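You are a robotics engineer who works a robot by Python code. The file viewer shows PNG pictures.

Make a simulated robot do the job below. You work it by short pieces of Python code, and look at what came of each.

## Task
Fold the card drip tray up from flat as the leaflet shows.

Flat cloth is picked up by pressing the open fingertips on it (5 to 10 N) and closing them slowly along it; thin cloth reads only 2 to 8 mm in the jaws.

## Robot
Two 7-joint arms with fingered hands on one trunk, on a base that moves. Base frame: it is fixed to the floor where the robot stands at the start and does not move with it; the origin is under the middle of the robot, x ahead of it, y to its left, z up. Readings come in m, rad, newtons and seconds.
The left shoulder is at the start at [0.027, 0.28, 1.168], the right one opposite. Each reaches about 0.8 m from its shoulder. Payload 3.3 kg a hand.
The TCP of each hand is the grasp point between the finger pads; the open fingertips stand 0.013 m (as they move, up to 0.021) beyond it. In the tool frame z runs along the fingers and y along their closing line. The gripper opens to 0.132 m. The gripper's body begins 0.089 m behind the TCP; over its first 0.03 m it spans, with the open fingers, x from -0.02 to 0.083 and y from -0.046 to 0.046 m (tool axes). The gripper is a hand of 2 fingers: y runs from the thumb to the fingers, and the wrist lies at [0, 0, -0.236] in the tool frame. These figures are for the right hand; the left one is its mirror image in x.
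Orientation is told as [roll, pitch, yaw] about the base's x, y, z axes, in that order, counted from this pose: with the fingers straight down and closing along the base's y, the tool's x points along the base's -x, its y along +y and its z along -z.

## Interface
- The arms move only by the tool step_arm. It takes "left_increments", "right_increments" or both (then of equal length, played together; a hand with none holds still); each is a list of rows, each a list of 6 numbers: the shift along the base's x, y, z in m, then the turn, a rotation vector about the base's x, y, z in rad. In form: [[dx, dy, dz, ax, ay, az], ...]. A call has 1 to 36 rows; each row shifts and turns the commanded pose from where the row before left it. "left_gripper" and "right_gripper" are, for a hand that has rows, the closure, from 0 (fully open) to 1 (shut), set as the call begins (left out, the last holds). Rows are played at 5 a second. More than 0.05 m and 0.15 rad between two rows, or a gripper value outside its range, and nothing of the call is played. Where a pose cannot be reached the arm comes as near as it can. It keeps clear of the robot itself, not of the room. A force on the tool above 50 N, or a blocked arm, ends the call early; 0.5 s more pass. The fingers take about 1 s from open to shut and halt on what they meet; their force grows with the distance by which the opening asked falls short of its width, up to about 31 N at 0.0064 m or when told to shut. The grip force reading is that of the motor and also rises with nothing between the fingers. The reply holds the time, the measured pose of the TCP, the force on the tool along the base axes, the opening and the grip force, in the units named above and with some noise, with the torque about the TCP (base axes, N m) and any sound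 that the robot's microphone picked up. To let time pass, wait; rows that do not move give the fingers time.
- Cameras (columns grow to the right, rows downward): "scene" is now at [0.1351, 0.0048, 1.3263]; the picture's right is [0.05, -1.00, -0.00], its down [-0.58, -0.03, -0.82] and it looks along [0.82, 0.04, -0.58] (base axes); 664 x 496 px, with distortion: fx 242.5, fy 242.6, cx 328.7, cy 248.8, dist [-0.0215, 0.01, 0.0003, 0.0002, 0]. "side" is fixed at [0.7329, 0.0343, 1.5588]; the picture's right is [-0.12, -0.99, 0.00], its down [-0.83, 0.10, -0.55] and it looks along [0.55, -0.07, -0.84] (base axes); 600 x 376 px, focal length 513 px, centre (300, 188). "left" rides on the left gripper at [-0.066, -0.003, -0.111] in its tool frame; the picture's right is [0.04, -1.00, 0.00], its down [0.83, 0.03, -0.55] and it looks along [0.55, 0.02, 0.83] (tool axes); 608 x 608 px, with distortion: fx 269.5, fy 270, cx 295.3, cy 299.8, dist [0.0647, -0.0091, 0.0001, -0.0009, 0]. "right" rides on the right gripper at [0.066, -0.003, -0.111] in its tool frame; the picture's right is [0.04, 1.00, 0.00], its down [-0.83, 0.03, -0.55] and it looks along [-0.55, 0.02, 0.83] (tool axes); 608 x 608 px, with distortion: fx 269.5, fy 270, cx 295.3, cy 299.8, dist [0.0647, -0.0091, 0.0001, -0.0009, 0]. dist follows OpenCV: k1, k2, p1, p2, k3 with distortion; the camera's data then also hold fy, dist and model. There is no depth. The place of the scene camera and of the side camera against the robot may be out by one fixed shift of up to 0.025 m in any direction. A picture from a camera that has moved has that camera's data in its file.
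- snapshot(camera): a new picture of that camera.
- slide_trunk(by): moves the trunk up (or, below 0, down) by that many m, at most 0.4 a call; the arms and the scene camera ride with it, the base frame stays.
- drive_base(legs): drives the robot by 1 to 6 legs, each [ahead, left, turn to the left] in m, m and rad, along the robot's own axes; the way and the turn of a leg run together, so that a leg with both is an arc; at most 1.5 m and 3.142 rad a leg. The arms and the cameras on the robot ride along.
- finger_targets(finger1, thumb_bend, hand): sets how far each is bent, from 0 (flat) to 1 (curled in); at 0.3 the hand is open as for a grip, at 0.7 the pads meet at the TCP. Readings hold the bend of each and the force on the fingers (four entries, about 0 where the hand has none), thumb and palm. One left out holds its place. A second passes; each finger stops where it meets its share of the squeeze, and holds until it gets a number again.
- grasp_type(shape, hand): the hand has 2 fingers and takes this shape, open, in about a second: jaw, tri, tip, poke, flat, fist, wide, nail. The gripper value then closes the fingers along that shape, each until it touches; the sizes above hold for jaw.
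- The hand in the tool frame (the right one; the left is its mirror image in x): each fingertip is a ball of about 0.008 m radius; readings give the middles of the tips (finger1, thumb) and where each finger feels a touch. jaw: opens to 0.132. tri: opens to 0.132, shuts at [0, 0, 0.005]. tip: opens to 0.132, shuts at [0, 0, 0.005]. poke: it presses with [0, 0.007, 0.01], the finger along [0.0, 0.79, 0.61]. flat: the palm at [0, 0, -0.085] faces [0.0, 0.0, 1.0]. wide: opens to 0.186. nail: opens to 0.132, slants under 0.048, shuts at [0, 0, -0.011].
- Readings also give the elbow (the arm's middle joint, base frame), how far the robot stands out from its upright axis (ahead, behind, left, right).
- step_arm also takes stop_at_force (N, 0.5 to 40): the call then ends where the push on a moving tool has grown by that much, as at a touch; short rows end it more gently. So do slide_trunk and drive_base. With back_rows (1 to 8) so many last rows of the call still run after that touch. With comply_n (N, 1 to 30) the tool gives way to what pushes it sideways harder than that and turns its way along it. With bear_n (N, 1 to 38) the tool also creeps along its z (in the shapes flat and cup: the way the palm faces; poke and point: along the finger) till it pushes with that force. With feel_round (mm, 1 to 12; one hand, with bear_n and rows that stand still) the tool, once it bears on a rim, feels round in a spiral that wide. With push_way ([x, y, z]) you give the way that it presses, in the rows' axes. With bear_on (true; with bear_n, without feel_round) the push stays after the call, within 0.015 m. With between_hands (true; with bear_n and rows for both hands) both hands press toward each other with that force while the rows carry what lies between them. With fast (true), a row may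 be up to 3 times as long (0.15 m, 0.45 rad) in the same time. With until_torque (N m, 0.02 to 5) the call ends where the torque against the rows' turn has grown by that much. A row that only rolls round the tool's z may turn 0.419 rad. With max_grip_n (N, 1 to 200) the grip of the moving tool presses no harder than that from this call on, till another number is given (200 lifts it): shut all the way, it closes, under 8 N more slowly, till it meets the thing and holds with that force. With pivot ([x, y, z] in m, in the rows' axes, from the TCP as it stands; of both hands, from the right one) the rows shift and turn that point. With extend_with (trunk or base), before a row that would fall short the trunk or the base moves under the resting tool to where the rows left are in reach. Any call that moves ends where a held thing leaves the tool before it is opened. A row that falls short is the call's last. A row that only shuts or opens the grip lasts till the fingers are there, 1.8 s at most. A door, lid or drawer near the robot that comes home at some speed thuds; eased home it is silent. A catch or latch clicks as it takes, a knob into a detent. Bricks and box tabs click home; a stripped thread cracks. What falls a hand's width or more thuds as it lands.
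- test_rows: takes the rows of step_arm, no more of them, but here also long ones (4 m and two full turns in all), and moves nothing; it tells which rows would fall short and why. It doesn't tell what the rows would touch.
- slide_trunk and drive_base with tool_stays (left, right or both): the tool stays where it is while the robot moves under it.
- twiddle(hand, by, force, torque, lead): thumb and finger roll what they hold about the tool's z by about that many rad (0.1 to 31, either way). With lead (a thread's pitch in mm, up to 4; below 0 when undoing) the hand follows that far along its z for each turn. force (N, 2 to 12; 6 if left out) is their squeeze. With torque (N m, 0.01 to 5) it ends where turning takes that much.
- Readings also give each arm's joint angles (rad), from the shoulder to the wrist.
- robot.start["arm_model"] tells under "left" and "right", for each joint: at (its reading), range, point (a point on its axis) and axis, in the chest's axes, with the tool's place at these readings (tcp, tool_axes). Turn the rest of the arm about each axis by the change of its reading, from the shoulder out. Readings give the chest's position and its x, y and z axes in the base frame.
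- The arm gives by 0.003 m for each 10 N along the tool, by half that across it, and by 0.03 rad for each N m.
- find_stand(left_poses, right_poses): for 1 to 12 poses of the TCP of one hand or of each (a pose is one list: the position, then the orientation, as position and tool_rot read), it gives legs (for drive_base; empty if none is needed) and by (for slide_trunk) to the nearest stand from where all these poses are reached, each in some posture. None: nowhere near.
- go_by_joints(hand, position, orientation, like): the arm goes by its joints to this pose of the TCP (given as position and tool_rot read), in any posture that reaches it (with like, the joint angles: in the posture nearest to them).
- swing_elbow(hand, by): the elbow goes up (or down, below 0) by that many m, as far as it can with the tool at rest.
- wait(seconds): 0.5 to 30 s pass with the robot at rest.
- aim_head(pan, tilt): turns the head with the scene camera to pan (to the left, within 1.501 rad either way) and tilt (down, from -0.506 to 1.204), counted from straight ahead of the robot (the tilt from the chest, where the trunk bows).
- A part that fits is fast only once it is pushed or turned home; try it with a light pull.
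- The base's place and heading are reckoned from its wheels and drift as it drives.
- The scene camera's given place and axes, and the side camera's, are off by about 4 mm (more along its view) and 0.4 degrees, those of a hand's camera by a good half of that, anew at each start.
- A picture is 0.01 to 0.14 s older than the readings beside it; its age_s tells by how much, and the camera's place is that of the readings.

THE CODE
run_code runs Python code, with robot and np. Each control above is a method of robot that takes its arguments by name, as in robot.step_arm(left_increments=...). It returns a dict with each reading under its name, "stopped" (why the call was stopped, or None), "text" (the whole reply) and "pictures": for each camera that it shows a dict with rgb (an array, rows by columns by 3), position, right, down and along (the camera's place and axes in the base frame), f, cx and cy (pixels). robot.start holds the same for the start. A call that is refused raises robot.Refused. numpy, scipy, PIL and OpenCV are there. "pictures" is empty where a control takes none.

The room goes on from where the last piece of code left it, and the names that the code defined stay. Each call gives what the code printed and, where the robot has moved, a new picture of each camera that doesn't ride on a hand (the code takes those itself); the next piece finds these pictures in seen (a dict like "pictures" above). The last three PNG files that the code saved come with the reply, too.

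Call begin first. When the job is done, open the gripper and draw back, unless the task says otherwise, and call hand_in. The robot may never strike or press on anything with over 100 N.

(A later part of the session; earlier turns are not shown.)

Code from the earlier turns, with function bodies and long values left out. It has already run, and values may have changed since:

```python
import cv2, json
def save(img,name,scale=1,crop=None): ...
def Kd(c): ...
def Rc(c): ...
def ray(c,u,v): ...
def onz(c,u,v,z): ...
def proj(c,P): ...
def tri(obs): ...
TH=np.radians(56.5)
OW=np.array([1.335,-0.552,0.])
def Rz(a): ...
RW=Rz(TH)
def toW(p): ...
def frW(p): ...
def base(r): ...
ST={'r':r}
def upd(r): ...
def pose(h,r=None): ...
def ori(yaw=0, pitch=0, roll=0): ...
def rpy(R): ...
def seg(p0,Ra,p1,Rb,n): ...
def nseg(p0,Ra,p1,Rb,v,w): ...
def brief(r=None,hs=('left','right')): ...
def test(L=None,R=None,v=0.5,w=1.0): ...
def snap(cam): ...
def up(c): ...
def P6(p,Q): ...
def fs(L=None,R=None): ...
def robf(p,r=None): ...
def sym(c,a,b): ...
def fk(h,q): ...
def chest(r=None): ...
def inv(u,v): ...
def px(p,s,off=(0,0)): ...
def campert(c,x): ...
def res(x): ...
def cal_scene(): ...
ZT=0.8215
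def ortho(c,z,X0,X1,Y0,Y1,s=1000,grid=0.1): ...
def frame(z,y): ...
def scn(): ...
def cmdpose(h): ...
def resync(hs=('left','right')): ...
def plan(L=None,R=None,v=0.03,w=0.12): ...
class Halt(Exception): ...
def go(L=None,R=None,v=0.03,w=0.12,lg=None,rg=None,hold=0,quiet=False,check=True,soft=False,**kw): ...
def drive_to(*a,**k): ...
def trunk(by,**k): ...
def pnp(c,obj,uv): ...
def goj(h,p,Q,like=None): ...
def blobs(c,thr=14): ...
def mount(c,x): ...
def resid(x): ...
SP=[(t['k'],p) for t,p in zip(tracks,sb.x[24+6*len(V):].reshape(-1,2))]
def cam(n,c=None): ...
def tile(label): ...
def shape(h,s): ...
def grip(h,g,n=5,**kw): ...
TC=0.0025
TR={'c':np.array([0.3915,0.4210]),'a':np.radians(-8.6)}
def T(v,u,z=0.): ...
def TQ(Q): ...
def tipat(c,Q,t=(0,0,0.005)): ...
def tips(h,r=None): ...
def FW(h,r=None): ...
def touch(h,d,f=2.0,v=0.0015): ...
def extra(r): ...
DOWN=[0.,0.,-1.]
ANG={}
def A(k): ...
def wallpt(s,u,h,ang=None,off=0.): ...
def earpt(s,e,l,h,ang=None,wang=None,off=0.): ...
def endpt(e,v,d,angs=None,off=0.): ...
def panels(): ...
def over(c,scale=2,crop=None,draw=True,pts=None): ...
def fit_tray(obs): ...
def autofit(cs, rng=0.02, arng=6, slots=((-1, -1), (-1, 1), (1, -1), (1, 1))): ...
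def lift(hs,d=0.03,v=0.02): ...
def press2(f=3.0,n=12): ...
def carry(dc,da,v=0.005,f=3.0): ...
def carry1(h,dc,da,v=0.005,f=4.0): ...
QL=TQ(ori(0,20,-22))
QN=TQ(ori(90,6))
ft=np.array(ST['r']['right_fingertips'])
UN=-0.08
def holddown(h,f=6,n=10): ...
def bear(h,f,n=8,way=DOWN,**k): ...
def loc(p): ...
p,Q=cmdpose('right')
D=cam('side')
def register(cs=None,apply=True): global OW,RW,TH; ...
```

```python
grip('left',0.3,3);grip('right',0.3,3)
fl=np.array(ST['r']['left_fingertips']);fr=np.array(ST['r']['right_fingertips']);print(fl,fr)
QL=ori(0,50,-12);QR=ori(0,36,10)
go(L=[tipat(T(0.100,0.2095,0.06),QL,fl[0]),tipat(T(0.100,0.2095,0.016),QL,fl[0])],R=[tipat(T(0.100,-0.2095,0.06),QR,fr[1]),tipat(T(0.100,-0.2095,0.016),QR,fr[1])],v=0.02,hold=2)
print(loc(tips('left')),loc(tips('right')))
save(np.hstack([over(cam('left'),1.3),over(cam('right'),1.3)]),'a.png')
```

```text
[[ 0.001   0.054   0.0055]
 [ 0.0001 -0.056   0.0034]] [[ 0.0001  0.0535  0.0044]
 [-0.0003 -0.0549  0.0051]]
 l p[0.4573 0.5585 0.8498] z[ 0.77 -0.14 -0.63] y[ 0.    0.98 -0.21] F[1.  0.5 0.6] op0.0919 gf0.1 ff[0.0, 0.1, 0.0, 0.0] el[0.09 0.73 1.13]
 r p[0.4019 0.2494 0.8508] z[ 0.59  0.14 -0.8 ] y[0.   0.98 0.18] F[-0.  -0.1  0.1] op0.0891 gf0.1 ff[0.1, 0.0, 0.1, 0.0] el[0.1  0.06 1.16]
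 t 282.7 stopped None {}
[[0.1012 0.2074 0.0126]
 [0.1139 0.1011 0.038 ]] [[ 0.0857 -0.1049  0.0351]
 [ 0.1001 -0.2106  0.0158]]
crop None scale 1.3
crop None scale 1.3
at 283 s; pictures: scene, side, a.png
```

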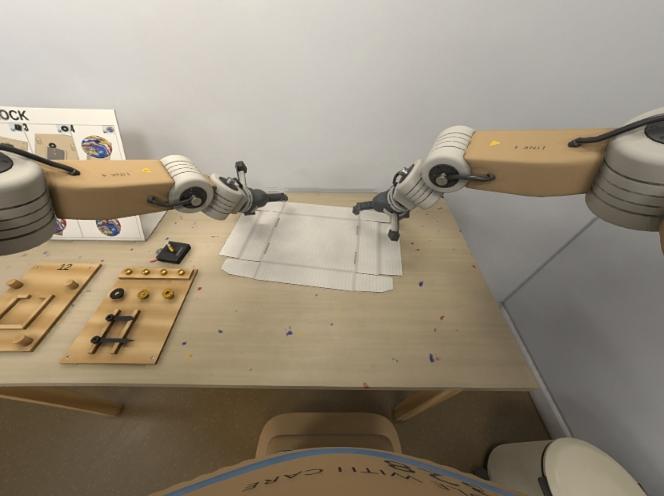

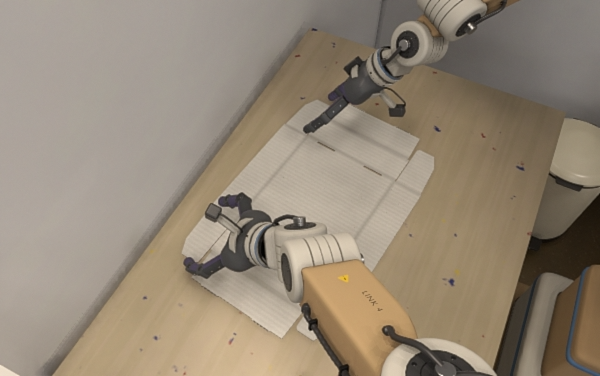

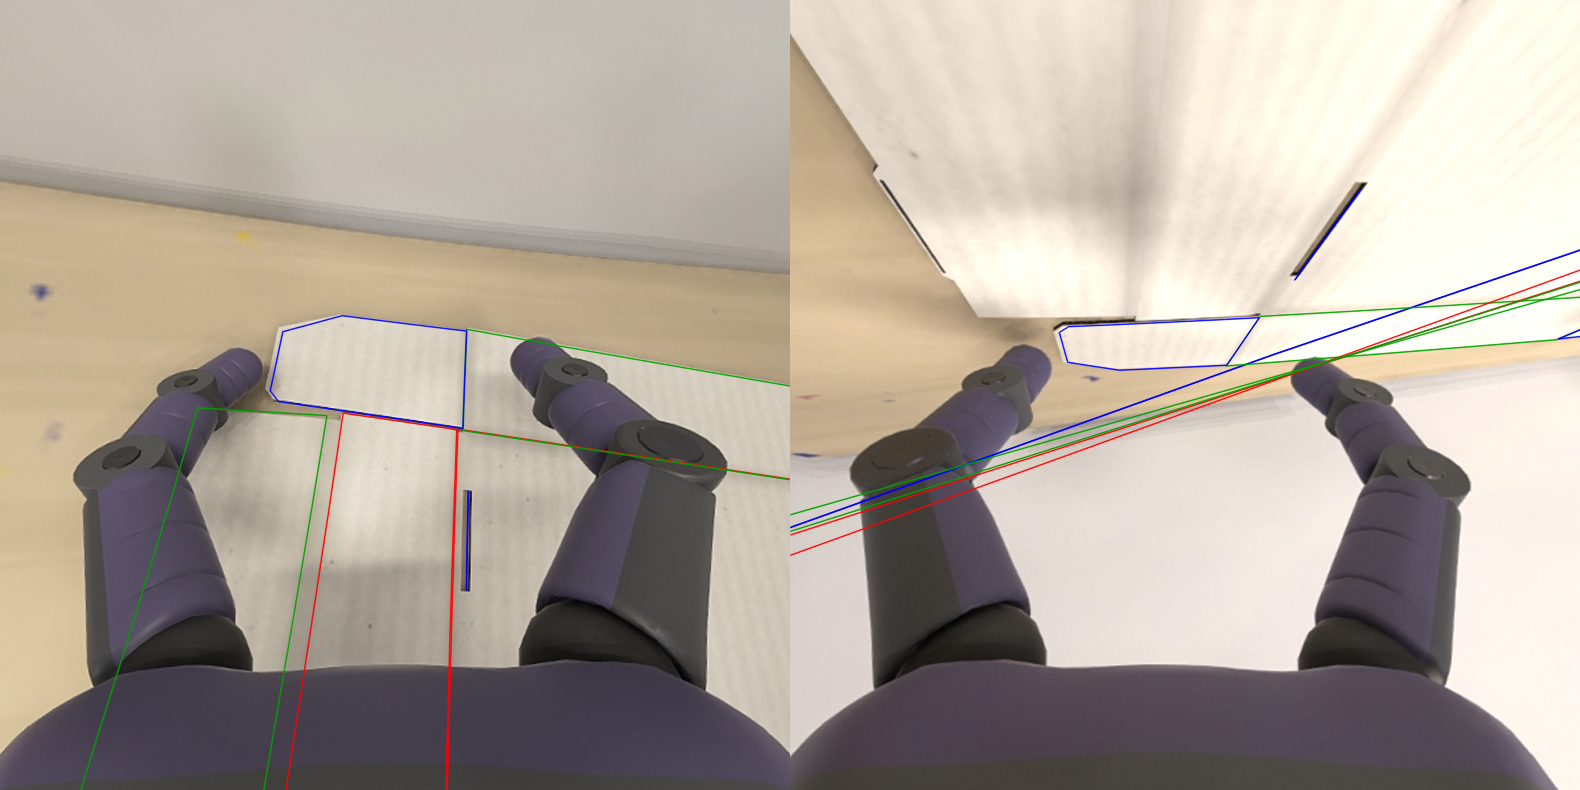

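```python
LE=0.086
def over(c,scale=2,crop=None,draw=True,pts=None):
    im=c['rgb']; x0,y0=0,0
    def vis(Q):
        q=(frW(Q)-c['position'])@Rc(c); return (q[:,2]>0.02)&(np.hypot(q[:,0],q[:,1])<1.7*q[:,2])
    if crop=='auto':
        Q=np.vstack(list(panels().values())); uv=proj(c,frW(Q[vis(Q)])); lo=np.maximum(uv.min(0)-20,0).astype(int); hi=np.minimum(uv.max(0)+20,im.shape[1::-1]).astype(int); crop=tuple(int(x) for x in (lo[0],lo[1],hi[0],hi[1])); print('crop',crop,'scale',scale)
    if crop is not None: x0,y0,x1,y1=crop; im=im[y0:y1,x0:x1]
    im=cv2.resize(im,None,fx=scale,fy=scale,interpolation=cv2.INTER_CUBIC)
    def f(Q): return np.round(((proj(c,frW(Q))-[x0,y0]+0.5)*scale-0.5)*16).astype(np.int32)
    if draw:
        for k,Pn in panels().items():
            Q=np.vstack([np.linspace(Pn[i],Pn[(i+1)%len(Pn)],10) for i in range(len(Pn))]); ok=vis(Q); q=f(Q)
            col=(255,0,0) if k[0] in ('b','slot','O') else ((0,160,0) if k[0] in ('S','I') else (0,0,255))
            for i in range(len(Q)-1):
                if ok[i] and ok[i+1]: cv2.line(im,tuple(int(x) for x in q[i]),tuple(int(x) for x in q[i+1]),col,1,cv2.LINE_AA,4)
    if pts is not None:
        for q in f(np.atleast_2d(pts)): cv2.circle(im,tuple(int(x) for x in q),48,(255,0,255),1,cv2.LINE_AA,4)
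    return im
press2(1.5,12); print(loc(tips('left'))[0],loc(tips('right'))[1])
zl=tips('left')[0][2]-ZT; zr=tips('right')[1][2]-ZT
TR['c']=np.array([0.25,0.385]);TR['a']=0.
QL=ori(0,42,-12);QR=ori(0,30,10)
go(L=tipat(T(0.094,0.209,zl),QL,fl[0]),R=tipat(T(0.094,-0.209,zr),QR,fr[1]),v=0.005,bear_n=1.5,push_way=DOWN)
D=cam('side'); autofit([D,cam('scene')],0.012,3); save(over(D,3,'auto'),'a.png')
```

```text
l p[0.4566 0.559  0.8433] z[ 0.77 -0.13 -0.63] y[ 0.    0.98 -0.21] F[0.7 0.6 2.2] op0.0916 gf0.1 ff[2.4, 0.1, 0.0, 0.0] el[0.09 0.73 1.13]
 r p[0.4015 0.2502 0.8431] z[ 0.59  0.14 -0.8 ] y[0.   0.99 0.17] F[-0.  -1.2  1.9] op0.0892 gf0.0 ff[0.0, 0.0, 1.8, 0.0] el[0.1  0.06 1.16]
 t 285.5 stopped None {'left_touch': [[0.0058, 0.0567, 0.0143], None], 'right_touch': [None, [0.0047, -0.0606, 0.0129]]}
[0.1004 0.2079 0.0064] [ 0.0996 -0.21    0.0083]
 l p[0.3395 0.5428 0.8445] z[ 0.67 -0.15 -0.73] y[-0.    0.98 -0.2 ] F[0.7 0.4 2.7] op0.0922 gf0.0 ff[2.3, 0.0, 0.0, 0.0] el[0.07 0.77 1.15]
 r p[0.3397 0.2296 0.8436] z[ 0.5   0.15 -0.85] y[-0.    0.99  0.17] F[ 0.8 -1.   0.7] op0.0913 gf0.0 ff[0.1, 0.1, 1.5, 0.0] el[0.09 0.01 1.17]
 t 290.8 stopped None {'left_touch': [[0.0053, 0.0581, 0.0124], None], 'right_touch': [None, [0.0048, -0.0606, 0.0135]]}
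tray [0.2594 0.397 ] 0.6 score 1633
crop (217, 83, 487, 371) scale 3
at 291 s; pictures: scene, side, a.png
```

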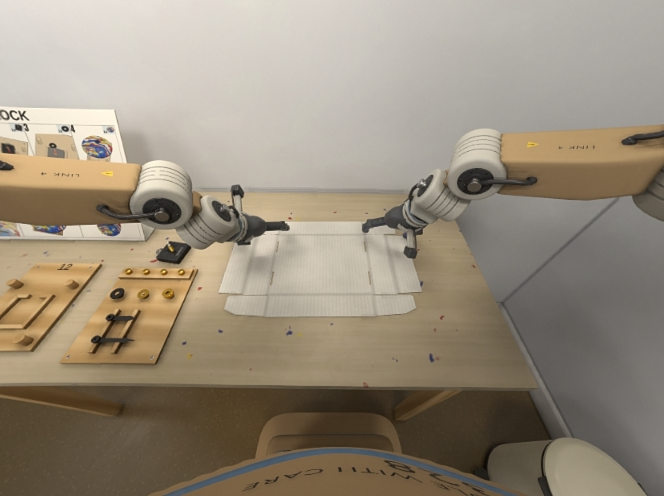

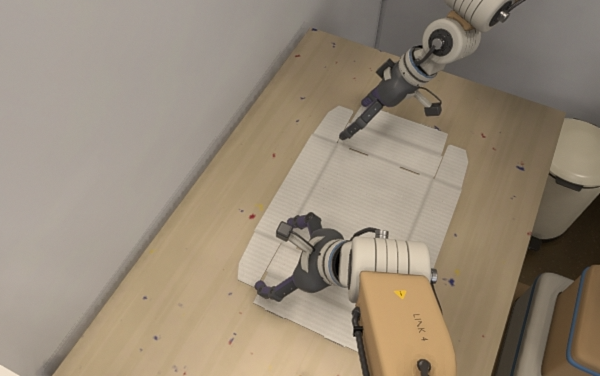

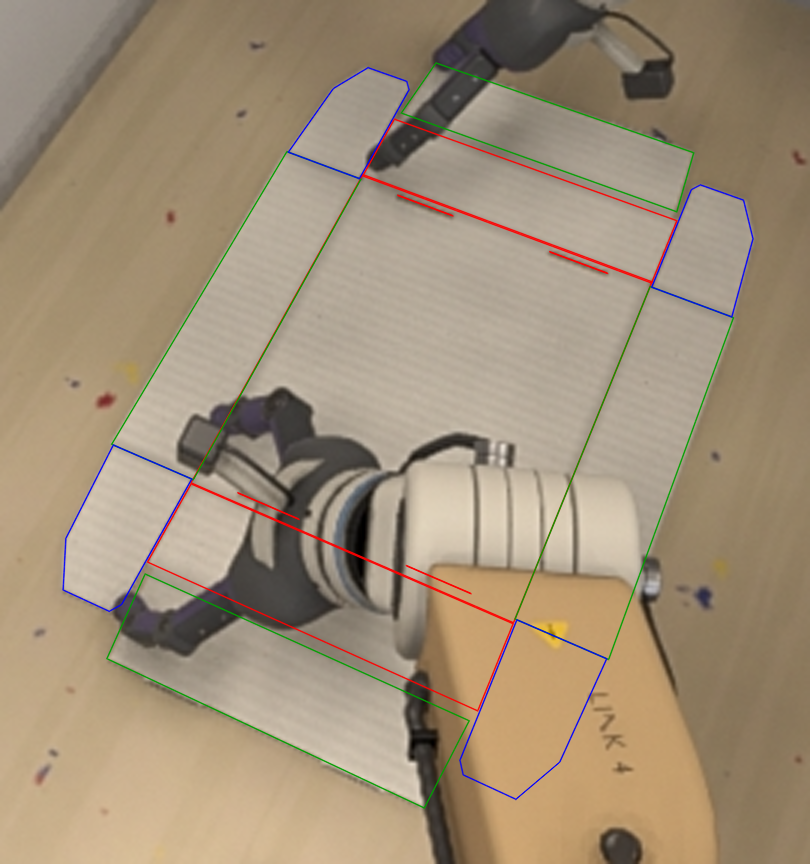

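```python
print(loc(tips('left'))[0],loc(tips('right'))[1])
lift(('left','right'),0.025)
QL=ori(0,40,-12);QR=ori(0,32,10)
go(L=[tipat(T(0.156,0.15,0.03),QL,fl[0]),tipat(T(0.156,0.15,0.013),QL,fl[0])],R=[tipat(T(0.156,-0.15,0.03),QR,fr[1]),tipat(T(0.156,-0.15,0.013),QR,fr[1])],v=0.02,hold=1,quiet=True)
press2(3,12); print(loc(tips('left'))[0],loc(tips('right'))[1])
pl,_=cmdpose('left');pr,_=cmdpose('right')
go(L=(pl+[-0.07,0,0],None),R=(pr+[-0.07,0,0],None),v=0.005,bear_n=3,push_way=DOWN)
TR['c']=TR['c']+[-0.058,0]
D=cam('side'); autofit([D,cam('scene')],0.016,3); print(loc(tips('left'))[0],loc(tips('right'))[1])
```

```text
[0.085  0.1969 0.0073] [ 0.0808 -0.2216  0.0085]
 l p[0.4129 0.4964 0.8459] z[ 0.64 -0.16 -0.75] y[-0.    0.98 -0.21] F[-1.9 -0.3  3.4] op0.0931 gf0.1 ff[3.6, 0.1, 0.0, 0.0] el[0.1  0.69 1.14]
 r p[0.4141 0.3019 0.8447] z[ 0.53  0.15 -0.83] y[0.   0.98 0.18] F[0.4 1.2 2.4] op0.0913 gf0.1 ff[0.0, 0.0, 2.1, 0.0] el[0.1  0.13 1.15]
 t 297.3 stopped None {'left_touch': [[0.0049, 0.0569, 0.0138], None], 'right_touch': [None, [0.0052, -0.0595, 0.0128]]}
[0.1591 0.1492 0.0088] [ 0.1562 -0.1505  0.0089]
 l p[0.342  0.4976 0.8455] z[ 0.64 -0.16 -0.75] y[ 0.    0.98 -0.21] F[1.  0.1 2.3] op0.091 gf0.0 ff[2.2, 0.0, 0.0, 0.1] el[0.09 0.73 1.15]
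 r p[0.3436 0.3022 0.8446] z[ 0.53  0.15 -0.83] y[0.   0.98 0.18] F[ 1.4 -0.4  2. ] op0.0917 gf0.1 ff[0.0, 0.0, 2.2, 0.0] el[0.1  0.08 1.16]
 t 300.8 stopped None {'left_touch': [[0.0051, 0.0565, 0.0129], None], 'right_touch': [None, [0.005, -0.06, 0.0125]]}
tray [0.2064 0.399 ] -0.24 score 1813
[0.1381 0.1518 0.0091] [ 0.1409 -0.15    0.0087]
at 301 s; pictures: scene, side
```

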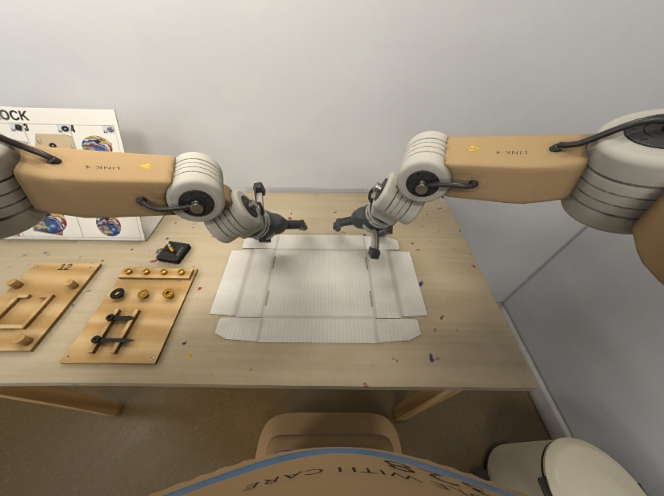

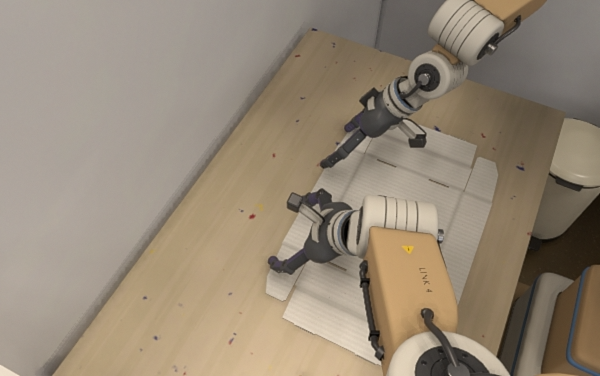

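```python
pl,_=cmdpose('left');pr,_=cmdpose('right')
zl=tips('left')[0];zr=tips('right')[1]
QL=ori(0,28,-12);QR=ori(0,24,10)
dx=0.101-TR['c'][0]
go(L=tipat(zl+[dx,0,0],QL,fl[0]),R=tipat(zr+[dx,0,0],QR,fr[1]),v=0.005,bear_n=2.5,push_way=DOWN)
TR['c']=TR['c']+[dx,0]
pl,_=cmdpose('left');pr,_=cmdpose('right')
go(L=[(pl+[0.005,0,0],None),(pl+[0.005,0.04,0.08],None)],R=[(pr+[0.005,0,0],None),(pr+[0.005,-0.04,0.08],None)],quiet=True)
drive_to(-0.31,0.39,0.)
register()
D=cam('side'); S=cam('scene'); autofit([D,S],0.016,3); save(over(S,3,'auto'),'a.png')
```

```text
l p[0.2393 0.4989 0.8458] z[ 0.47 -0.18 -0.86] y[-0.    0.98 -0.2 ] F[-0.4 -0.3  0.5] op0.0908 gf0.1 ff[1.6, 0.1, 0.0, 0.0] el[0.08 0.75 1.17]
 r p[0.2383 0.3001 0.8435] z[ 0.4   0.15 -0.9 ] y[-0.    0.99  0.17] F[ 0.8 -0.1  1.9] op0.0917 gf0.0 ff[0.0, 0.0, 1.6, 0.1] el[0.1  0.06 1.17]
 t 305.5 stopped None {'left_touch': [[0.0055, 0.0572, 0.0127], None], 'right_touch': [None, [0.0052, -0.0604, 0.0133]]}
base (array([-0.3124,  0.3881]), np.float64(0.005888972623203759)) None
register n 3 shift [-0.0003  0.0002] deg 0.09 rms 0.0006
tray [0.1001 0.3988] -0.2 score 2093
crop (194, 217, 458, 371) scale 3
at 310 s; pictures: scene, side, a.png
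```

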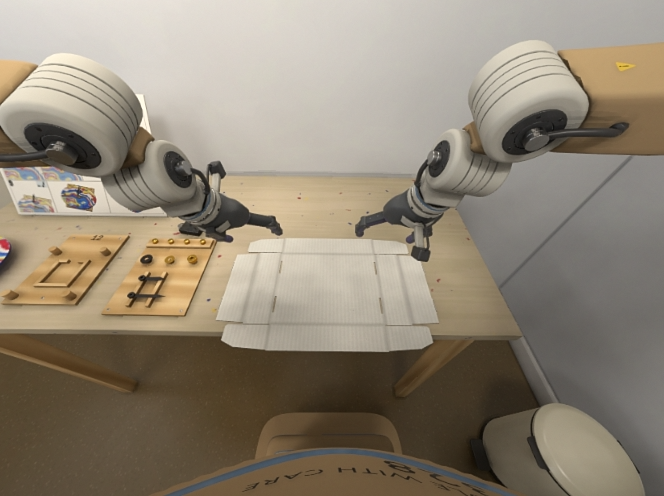

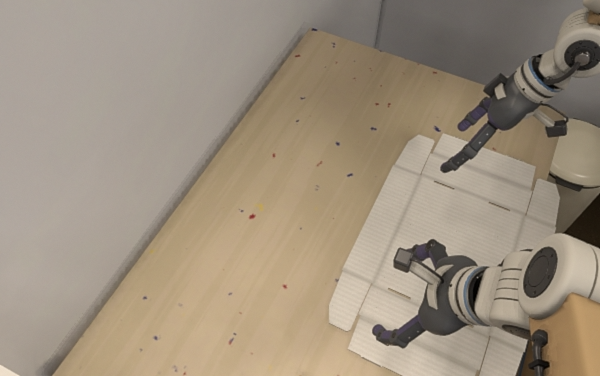

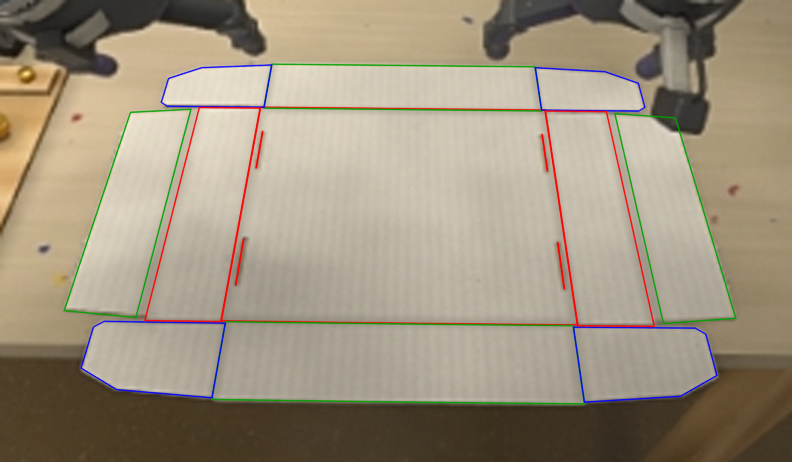

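```python
drive_to(-0.39,0.39,0.); register()
shape('right','poke'); PK=np.array(ST['r']['right_fingertips'][1]); print(ST['r']['right_fingertips'])
QL=ori(0,20,-22); QP=ori(-90,25,20)
print(QP[:,1],QP[:,2],QP[:,0], 'finger dir',QP@[0,0.79,0.61])
go(L=tipat(T(-0.01,-0.008,0.06),QL),R=tipat(T(-0.17,-0.03,0.08),QP,PK),lg=0.98,hold=3)
print(ST['r']['left_joint angles'],ST['r']['right_joint angles'])
```

```text
base (array([-0.3915,  0.3887]), np.float64(0.0074656490297781986)) None
register failed 1
[[0.0002, 0.0099, -0.0293], [-0.0005, 0.0028, 0.0039]]
[ 0.9063 -0.1445  0.3971] [ 0.4226  0.31   -0.8517] [-0.      0.9397  0.342 ] finger dir [ 0.9738  0.0749 -0.2058]
Traceback (most recent call last):
  File "code57", line 6, in <module>
    go(L=tipat(T(-0.01,-0.008,0.06),QL),R=tipat(T(-0.17,-0.03,0.08),QP,PK),lg=0.98,hold=3)
    ~~^^^^^^^^^^^^^^^^^^^^^^^^^^^^^^^^^^^^^^^^^^^^^^^^^^^^^^^^^^^^^^^^^^^^^^^^^^^^^^^^^^^^
  File "code28", line 28, in go
    if 'every row is in reach' not in t['text']: raise Halt('TEST: '+t['text'])
                                                 ^^^^^^^^^^^^^^^^^^^^^^^^^^^^^^
Halt: TEST: right hand would fall short: row 10, 11, 12, 13, 14 (row 10: joint 5, 7 at its end (1 is at the shoulder); short by 0.012 m and 0.105 rad; another posture of the arm reaches the last pose; with extend_with the robot looks for a place from which the rows are in reach)
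left fingertips at the last pose, as now bent (base frame): [[1.017, -0.233, 0.859], [1.101, -0.289, 0.902]]
right fingertips at the last pose, as now bent (base frame): [[0.993, -0.418, 0.932], [0.987, -0.406, 0.901]]
at 314 s; pictures: scene, side
```

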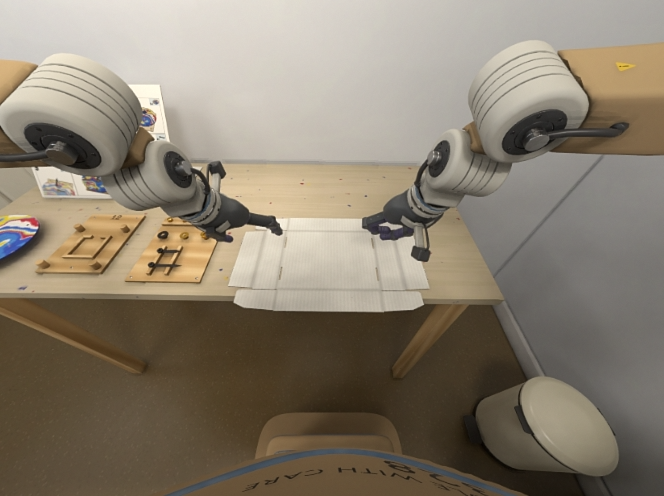

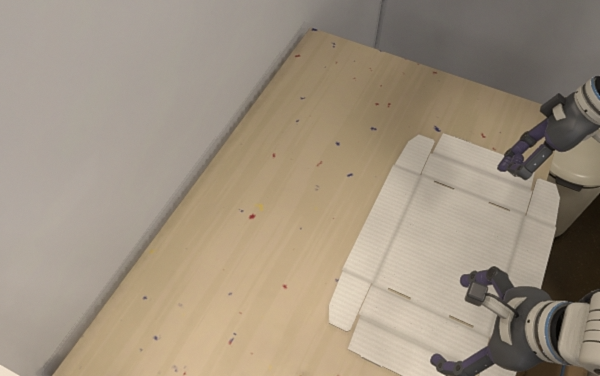

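```python
shape('right','jaw'); shape('left','poke'); PK=np.array(ST['r']['left_fingertips'][1]); print(ST['r']['left_fingertips'])
QH=ori(180,20,22); QP=ori(-90,25,-18)
go(L=[([0.05,0.56,0.95],ori(-45,20,-10)),tipat(T(-0.17,0.04,0.08),QP,PK)],R=[([0.10,0.25,0.95],ori(90,15,10)),tipat(T(0.0,-0.03,0.06),QH)],rg=0.98,hold=2,w=0.14)
print(ST['r']['left_joint angles'],ST['r']['right_joint angles'])
```

```text
[[0.0006, 0.0103, -0.0296], [0.0002, 0.0012, 0.0062]]
 l p[-0.0743  0.4422  0.9054] z[ 0.43 -0.28 -0.86] y[0.9  0.14 0.4 ] F[-0.1 -0.2 -1.1] op0.0 gf0.0 ff[0.1, 0.0, 0.0, 0.1] el[-0.1   0.66  1.27]
 r p[0.0968 0.3693 0.8852] z[ 0.34  0.35 -0.87] y[-0.   -0.93 -0.37] F[-0.1  0.4  0.1] op0.0315 gf0.1 ff[0.0, 0.0, 0.1, 0.0] el[-0.09  0.1   1.24]
 t 321.7 stopped None {}
[2.07, 0.056, -1.812, 2.44, -1.206, -0.382, -2.267] [1.991, 0.147, -2.119, 1.649, -0.668, -0.007, -1.515]
at 322 s; pictures: scene, side
```

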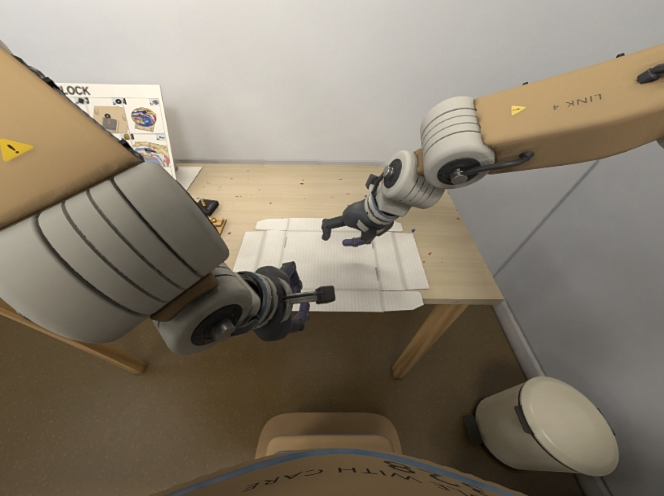

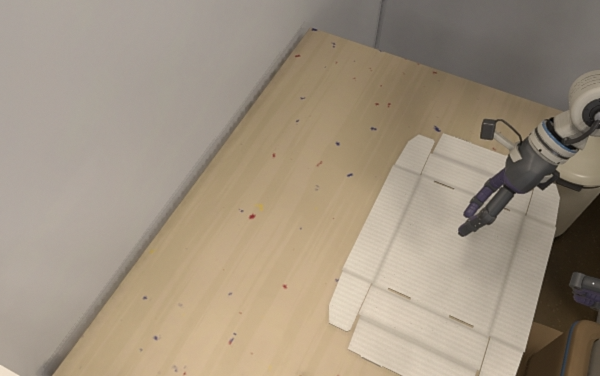

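```python
grip('right',0.98,3)
go(R=tipat(T(0.0,-0.005,0.018),QH),v=0.015,quiet=True)
holddown('right',10,10)
UP=0.02
go(L=[tipat(T(-0.18,UP,0.05),QP,PK),tipat(T(-0.18,UP,-0.016),QP,PK),tipat(T(-0.133,UP,-0.016),QP,PK)],v=0.015,hold=1)
print(loc(tips('left')))
save(over(cam('left'),1.5),'a.png')
```

```text
r p[0.0976 0.3918 0.8383] z[ 0.34  0.36 -0.87] y[ 0.   -0.93 -0.38] F[-0.7 -3.1 12.7] op0.0016 gf0.0 ff[12.8, 0.0, 0.1, 0.1] el[-0.07  0.12  1.2 ]
 t 327.9 stopped None {'right_touch': [[-0.0057, 0.0052, 0.0134], None]}
 l p[-0.0372  0.4224  0.8072] z[ 0.43 -0.28 -0.86] y[0.9  0.14 0.4 ] F[0.6 0.6 0.2] op0.0 gf0.1 ff[0.1, 0.0, 0.0, 0.0] el[-0.07  0.66  1.18]
 t 331.6 stopped None {'right_touch': [[-0.005, 0.0083, 0.0143], None]}
[[-0.1418  0.0342  0.0193]
 [-0.1352  0.0211 -0.0185]]
at 332 s; pictures: scene, side, a.png
```

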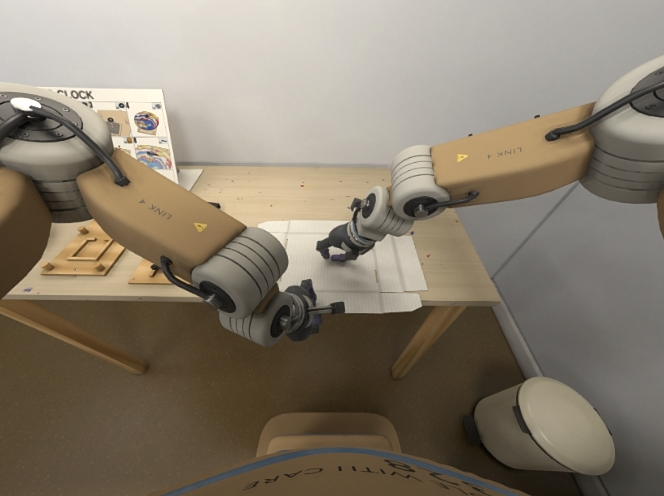

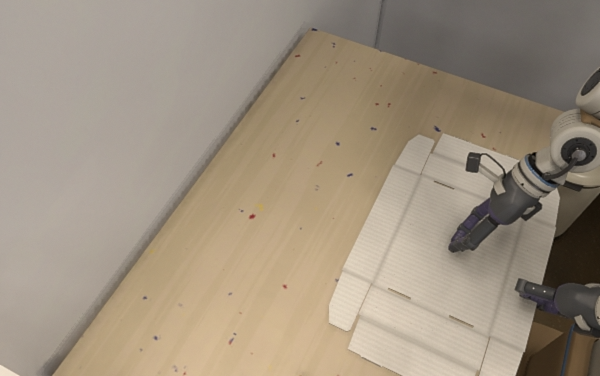

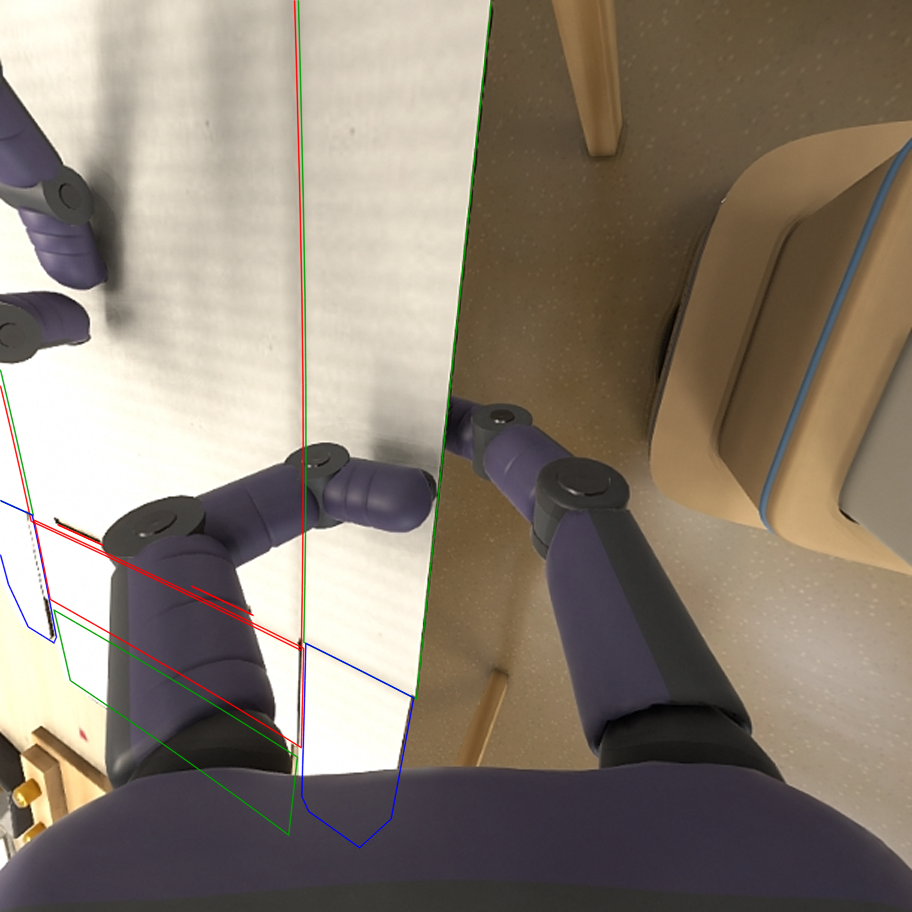

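```python
def wallball(s,u,h,ang,gap=0.): return T(*wallpt(s,u,h,ang,TC/2+0.008+gap))
def arc(hand,f,angs,Q,tip,step=5,v=0.006,log=True,**kw):
    # angs: list of stations; f(angle)->ball centre
    for a0,a1 in zip(angs[:-1],angs[1:]):
        n=max(1,int(round(abs(a1-a0)/step))); As=np.linspace(a0,a1,n+1)[1:]
        r=go(**{hand[0].upper():[tipat(f(a),Q(a) if callable(Q) else Q,tip) for a in As]},v=v,hold=2,quiet=True,**kw)
        o='left' if hand=='right' else 'right'
        if log: print(a1,'F',FW(hand).round(1),'ff',[r[hand+'_finger forces'][i] for i in (0,4,5)],'tip',loc(tips(hand)).round(4).tolist(),'| other',FW(o).round(1))
        if r['stopped']: return r
    return r
go(L=tipat(wallball(-1,UP,0.041,-5),QP,PK),v=0.004,quiet=True)
arc('left',lambda a:wallball(-1,UP,0.041,a),[-5,5,15,30,45,60],QP,PK,stop_at_force=12)
ANG['S',-1]=60
save(np.hstack([over(cam('left'),1.3),over(cam('right'),1.3)]),'a.png')
```

```text
5 F [ 0.4 -0.4 -1.5] ff [0.0, 1.1, 0.0] tip [[-0.1423, 0.0334, 0.0326], [-0.1363, 0.0215, -0.0063]] | other [-1.4  0.3 10.1]
15 F [ 0.1 -0.7 -2.3] ff [0.1, 2.2, 0.0] tip [[-0.1433, 0.0336, 0.0397], [-0.1368, 0.0215, 0.0018]] | other [-0.6  1.3 10.1]
30 F [-0.8 -0.9 -3. ] ff [0.0, 3.7, 0.0] tip [[-0.1409, 0.0333, 0.0503], [-0.1344, 0.0211, 0.0124]] | other [-0.2  0.7  9.3]
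45 F [-0.3  0.1 -3.1] ff [0.0, 3.4, 0.1] tip [[-0.1373, 0.0341, 0.0596], [-0.1316, 0.0221, 0.0216]] | other [-0.1  1.   9.5]
60 F [-1.9  0.9 -2.7] ff [0.0, 3.4, 0.0] tip [[-0.1294, 0.0313, 0.0687], [-0.1236, 0.0188, 0.0314]] | other [ 0.7  0.1 10.1]
at 339 s; pictures: scene, side, a.png
```

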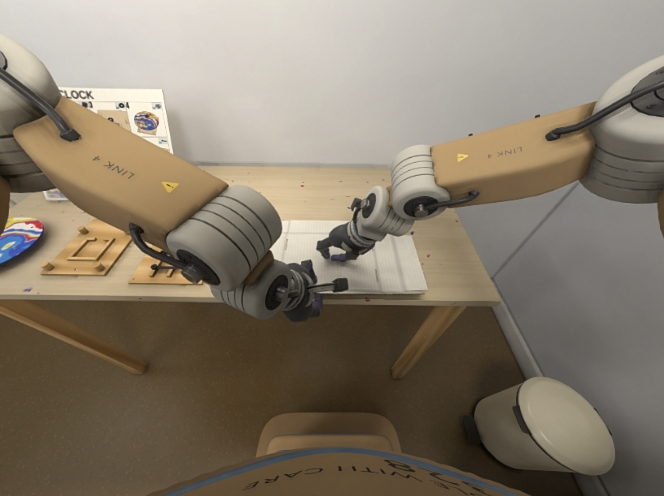

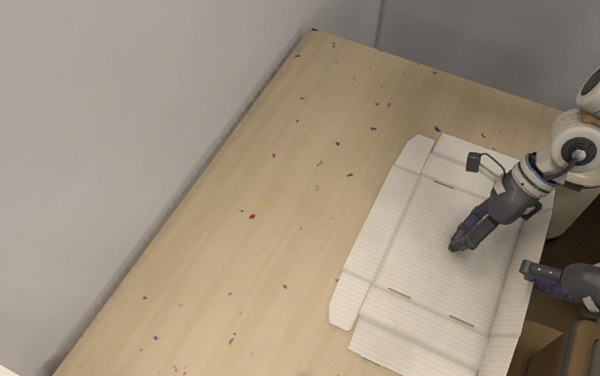

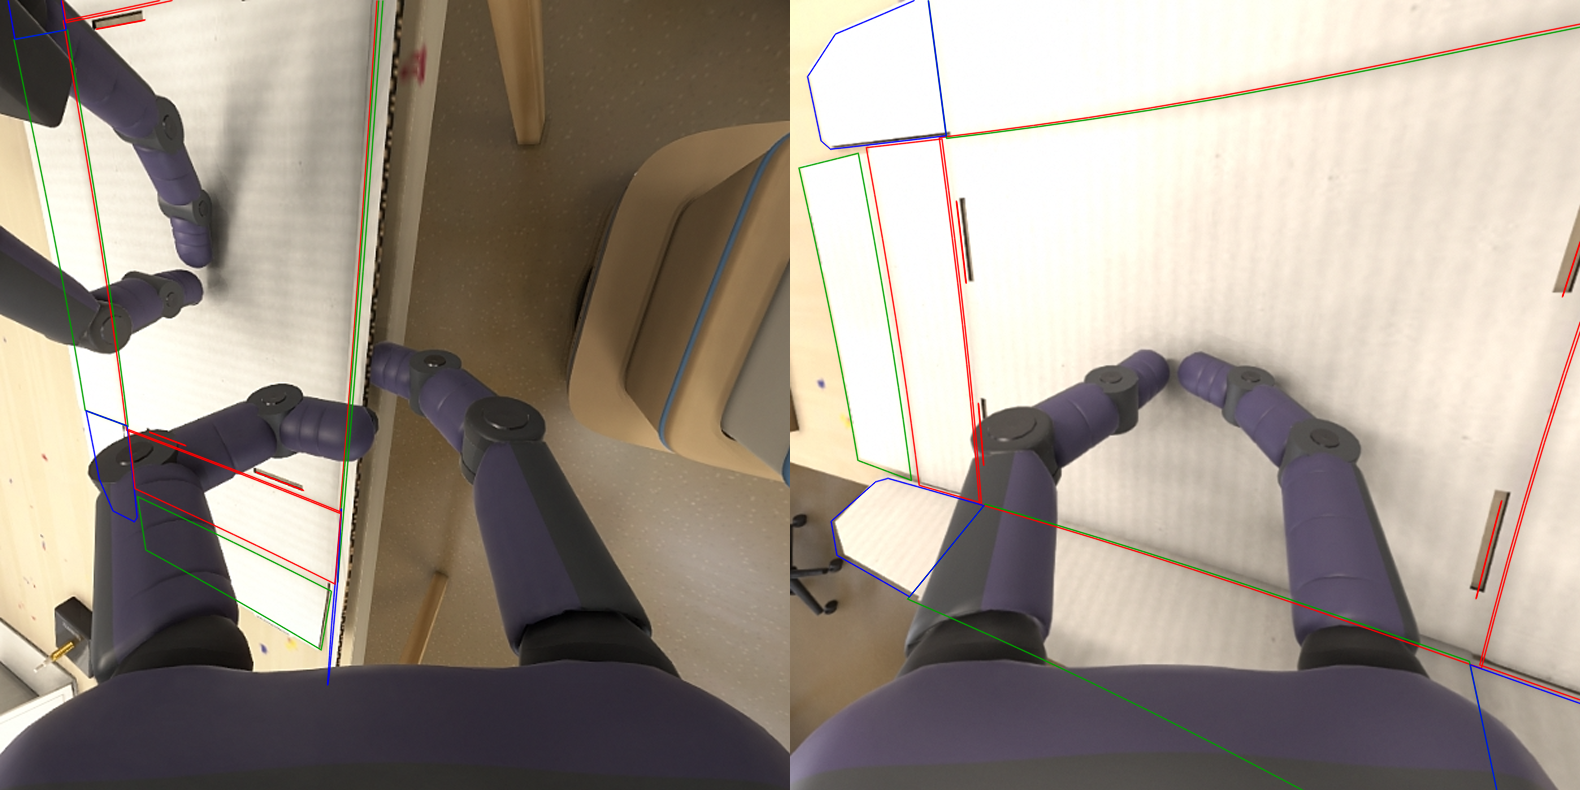

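```python
f=lambda a:wallball(-1,UP,0.041,a)
arc('left',f,[60,75,90,100],QP,PK,stop_at_force=12)
ANG['S',-1]=100; i1=over(cam('right'),1.3)
arc('left',f,[100,92,84,76,68,60],QP,PK)
ANG['S',-1]=72
save(np.hstack([i1,over(cam('right'),1.3)]),'a.png'); save(over(cam('side'),3,'auto'),'b.png')
```

```text
75 F [-2.1 -1.6 -2.4] ff [0.0, 3.1, 0.0] tip [[-0.1212, 0.0334, 0.0742], [-0.1154, 0.0209, 0.0369]] | other [1.1 0.4 8.5]
90 F [-2.2 -1.5 -1.7] ff [0.0, 2.7, 0.0] tip [[-0.11, 0.0332, 0.0788], [-0.1042, 0.0207, 0.0415]] | other [0.3 0.2 9.8]
100 F [-1.8  0.2 -0.4] ff [0.1, 2.6, 0.1] tip [[-0.103, 0.0336, 0.0792], [-0.0972, 0.0211, 0.0419]] | other [ 0.5 -0.2  9.6]
92 F [-1.5 -0.3 -0.4] ff [0.0, 1.4, 0.0] tip [[-0.1072, 0.0335, 0.079], [-0.1009, 0.0209, 0.0421]] | other [0.8 1.1 9.5]
84 F [-0.  -0.5 -0.8] ff [0.0, 1.1, 0.0] tip [[-0.1133, 0.0329, 0.0788], [-0.1064, 0.0202, 0.0407]] | other [0.9 0.1 9.1]
76 F [ 0.2 -0.1 -0.1] ff [0.0, 0.5, 0.0] tip [[-0.1185, 0.0325, 0.0758], [-0.1123, 0.0203, 0.0384]] | other [0.3 0.2 9.9]
68 F [ 0.7 -1.  -0.4] ff [0.1, 0.3, 0.1] tip [[-0.1238, 0.0321, 0.0736], [-0.117, 0.0204, 0.035]] | other [-0.2  0.8  8.6]
60 F [ 0.3  0.3 -0.5] ff [0.1, 0.0, 0.0] tip [[-0.1289, 0.0336, 0.0703], [-0.122, 0.0219, 0.0317]] | other [0.2 0.6 9.6]
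crop (308, 112, 570, 376) scale 3
at 348 s; pictures: scene, side, a.png, b.png
```

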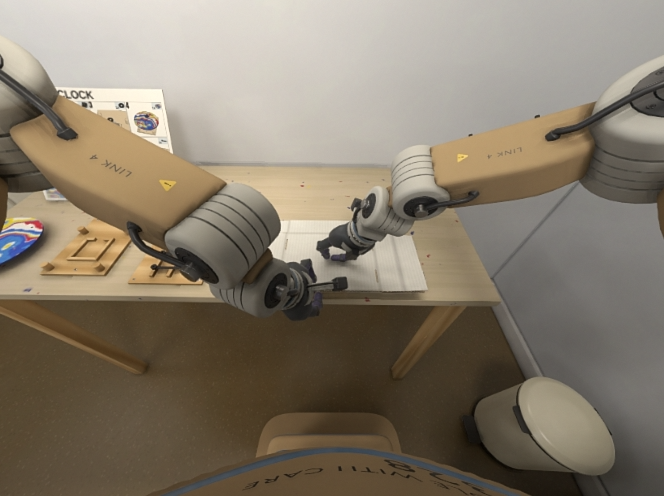

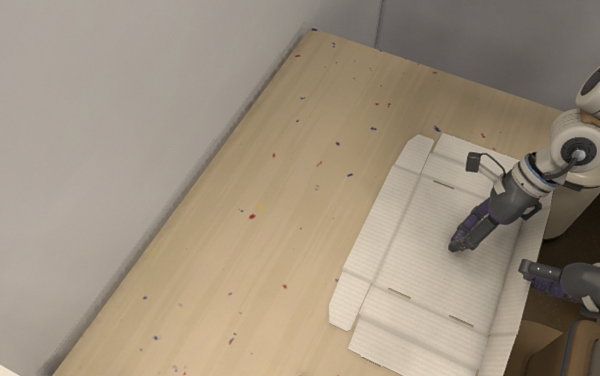

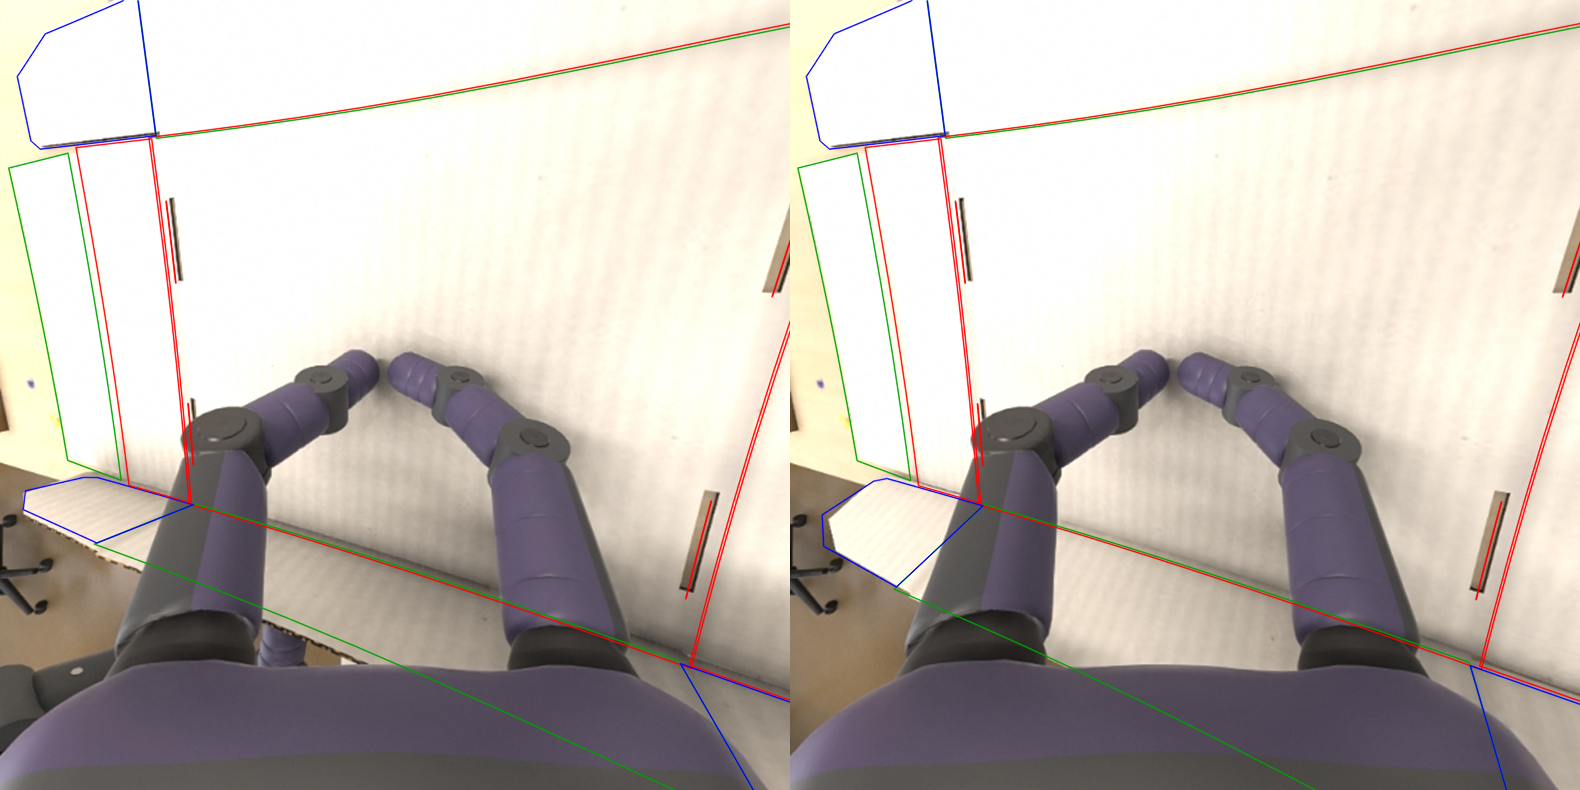

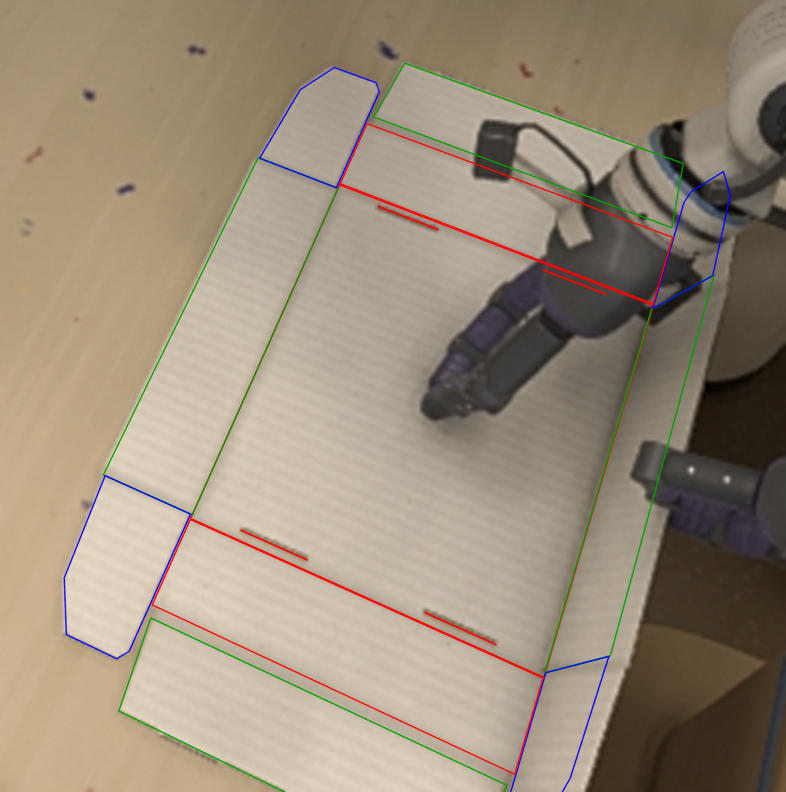

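```python
arc('left',f,[60,100,115,130],QP,PK,stop_at_force=12)
ANG['S',-1]=123; i1=over(cam('right'),1.3)
arc('left',f,[130,100,92,84,70],QP,PK)
ANG['S',-1]=90
save(np.hstack([i1,over(cam('right'),1.3)]),'a.png'); save(over(cam('side'),3,'auto'),'b.png')
```

```text
100 F [-2.1  0.1  0.2] ff [0.1, 2.2, 0.0] tip [[-0.1046, 0.0325, 0.0789], [-0.0978, 0.0208, 0.0403]] | other [1.7 0.7 9.2]
115 F [-3.7 -0.8 -0.3] ff [0.0, 3.1, 0.1] tip [[-0.0927, 0.0331, 0.0787], [-0.0874, 0.0203, 0.0403]] | other [1.1 0.1 9.6]
130 F [-4.   0.4  1.4] ff [0.0, 3.7, 0.0] tip [[-0.0826, 0.0342, 0.0752], [-0.0749, 0.0221, 0.038]] | other [1.2 0.6 8.6]
100 F [-0.5 -0.2  0.4] ff [0.0, 0.4, 0.0] tip [[-0.1014, 0.0339, 0.0803], [-0.0949, 0.0216, 0.0425]] | other [0.2 0.  9.3]
92 F [-0.5  0.3 -0.7] ff [0.0, 0.5, 0.0] tip [[-0.1073, 0.0334, 0.0784], [-0.1007, 0.0212, 0.0406]] | other [ 0.7 -0.3  9.4]
84 F [ 0.  -0.6  0.2] ff [0.1, 0.0, 0.0] tip [[-0.114, 0.0323, 0.0782], [-0.1074, 0.02, 0.0404]] | other [ 0.6  0.6 10.1]
70 F [-0.3 -0.5  0.4] ff [0.1, 0.0, 0.0] tip [[-0.123, 0.0332, 0.0727], [-0.1164, 0.0209, 0.0349]] | other [0.5 0.5 9. ]
crop (308, 112, 563, 376) scale 3
at 358 s; pictures: scene, side, a.png, b.png
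```

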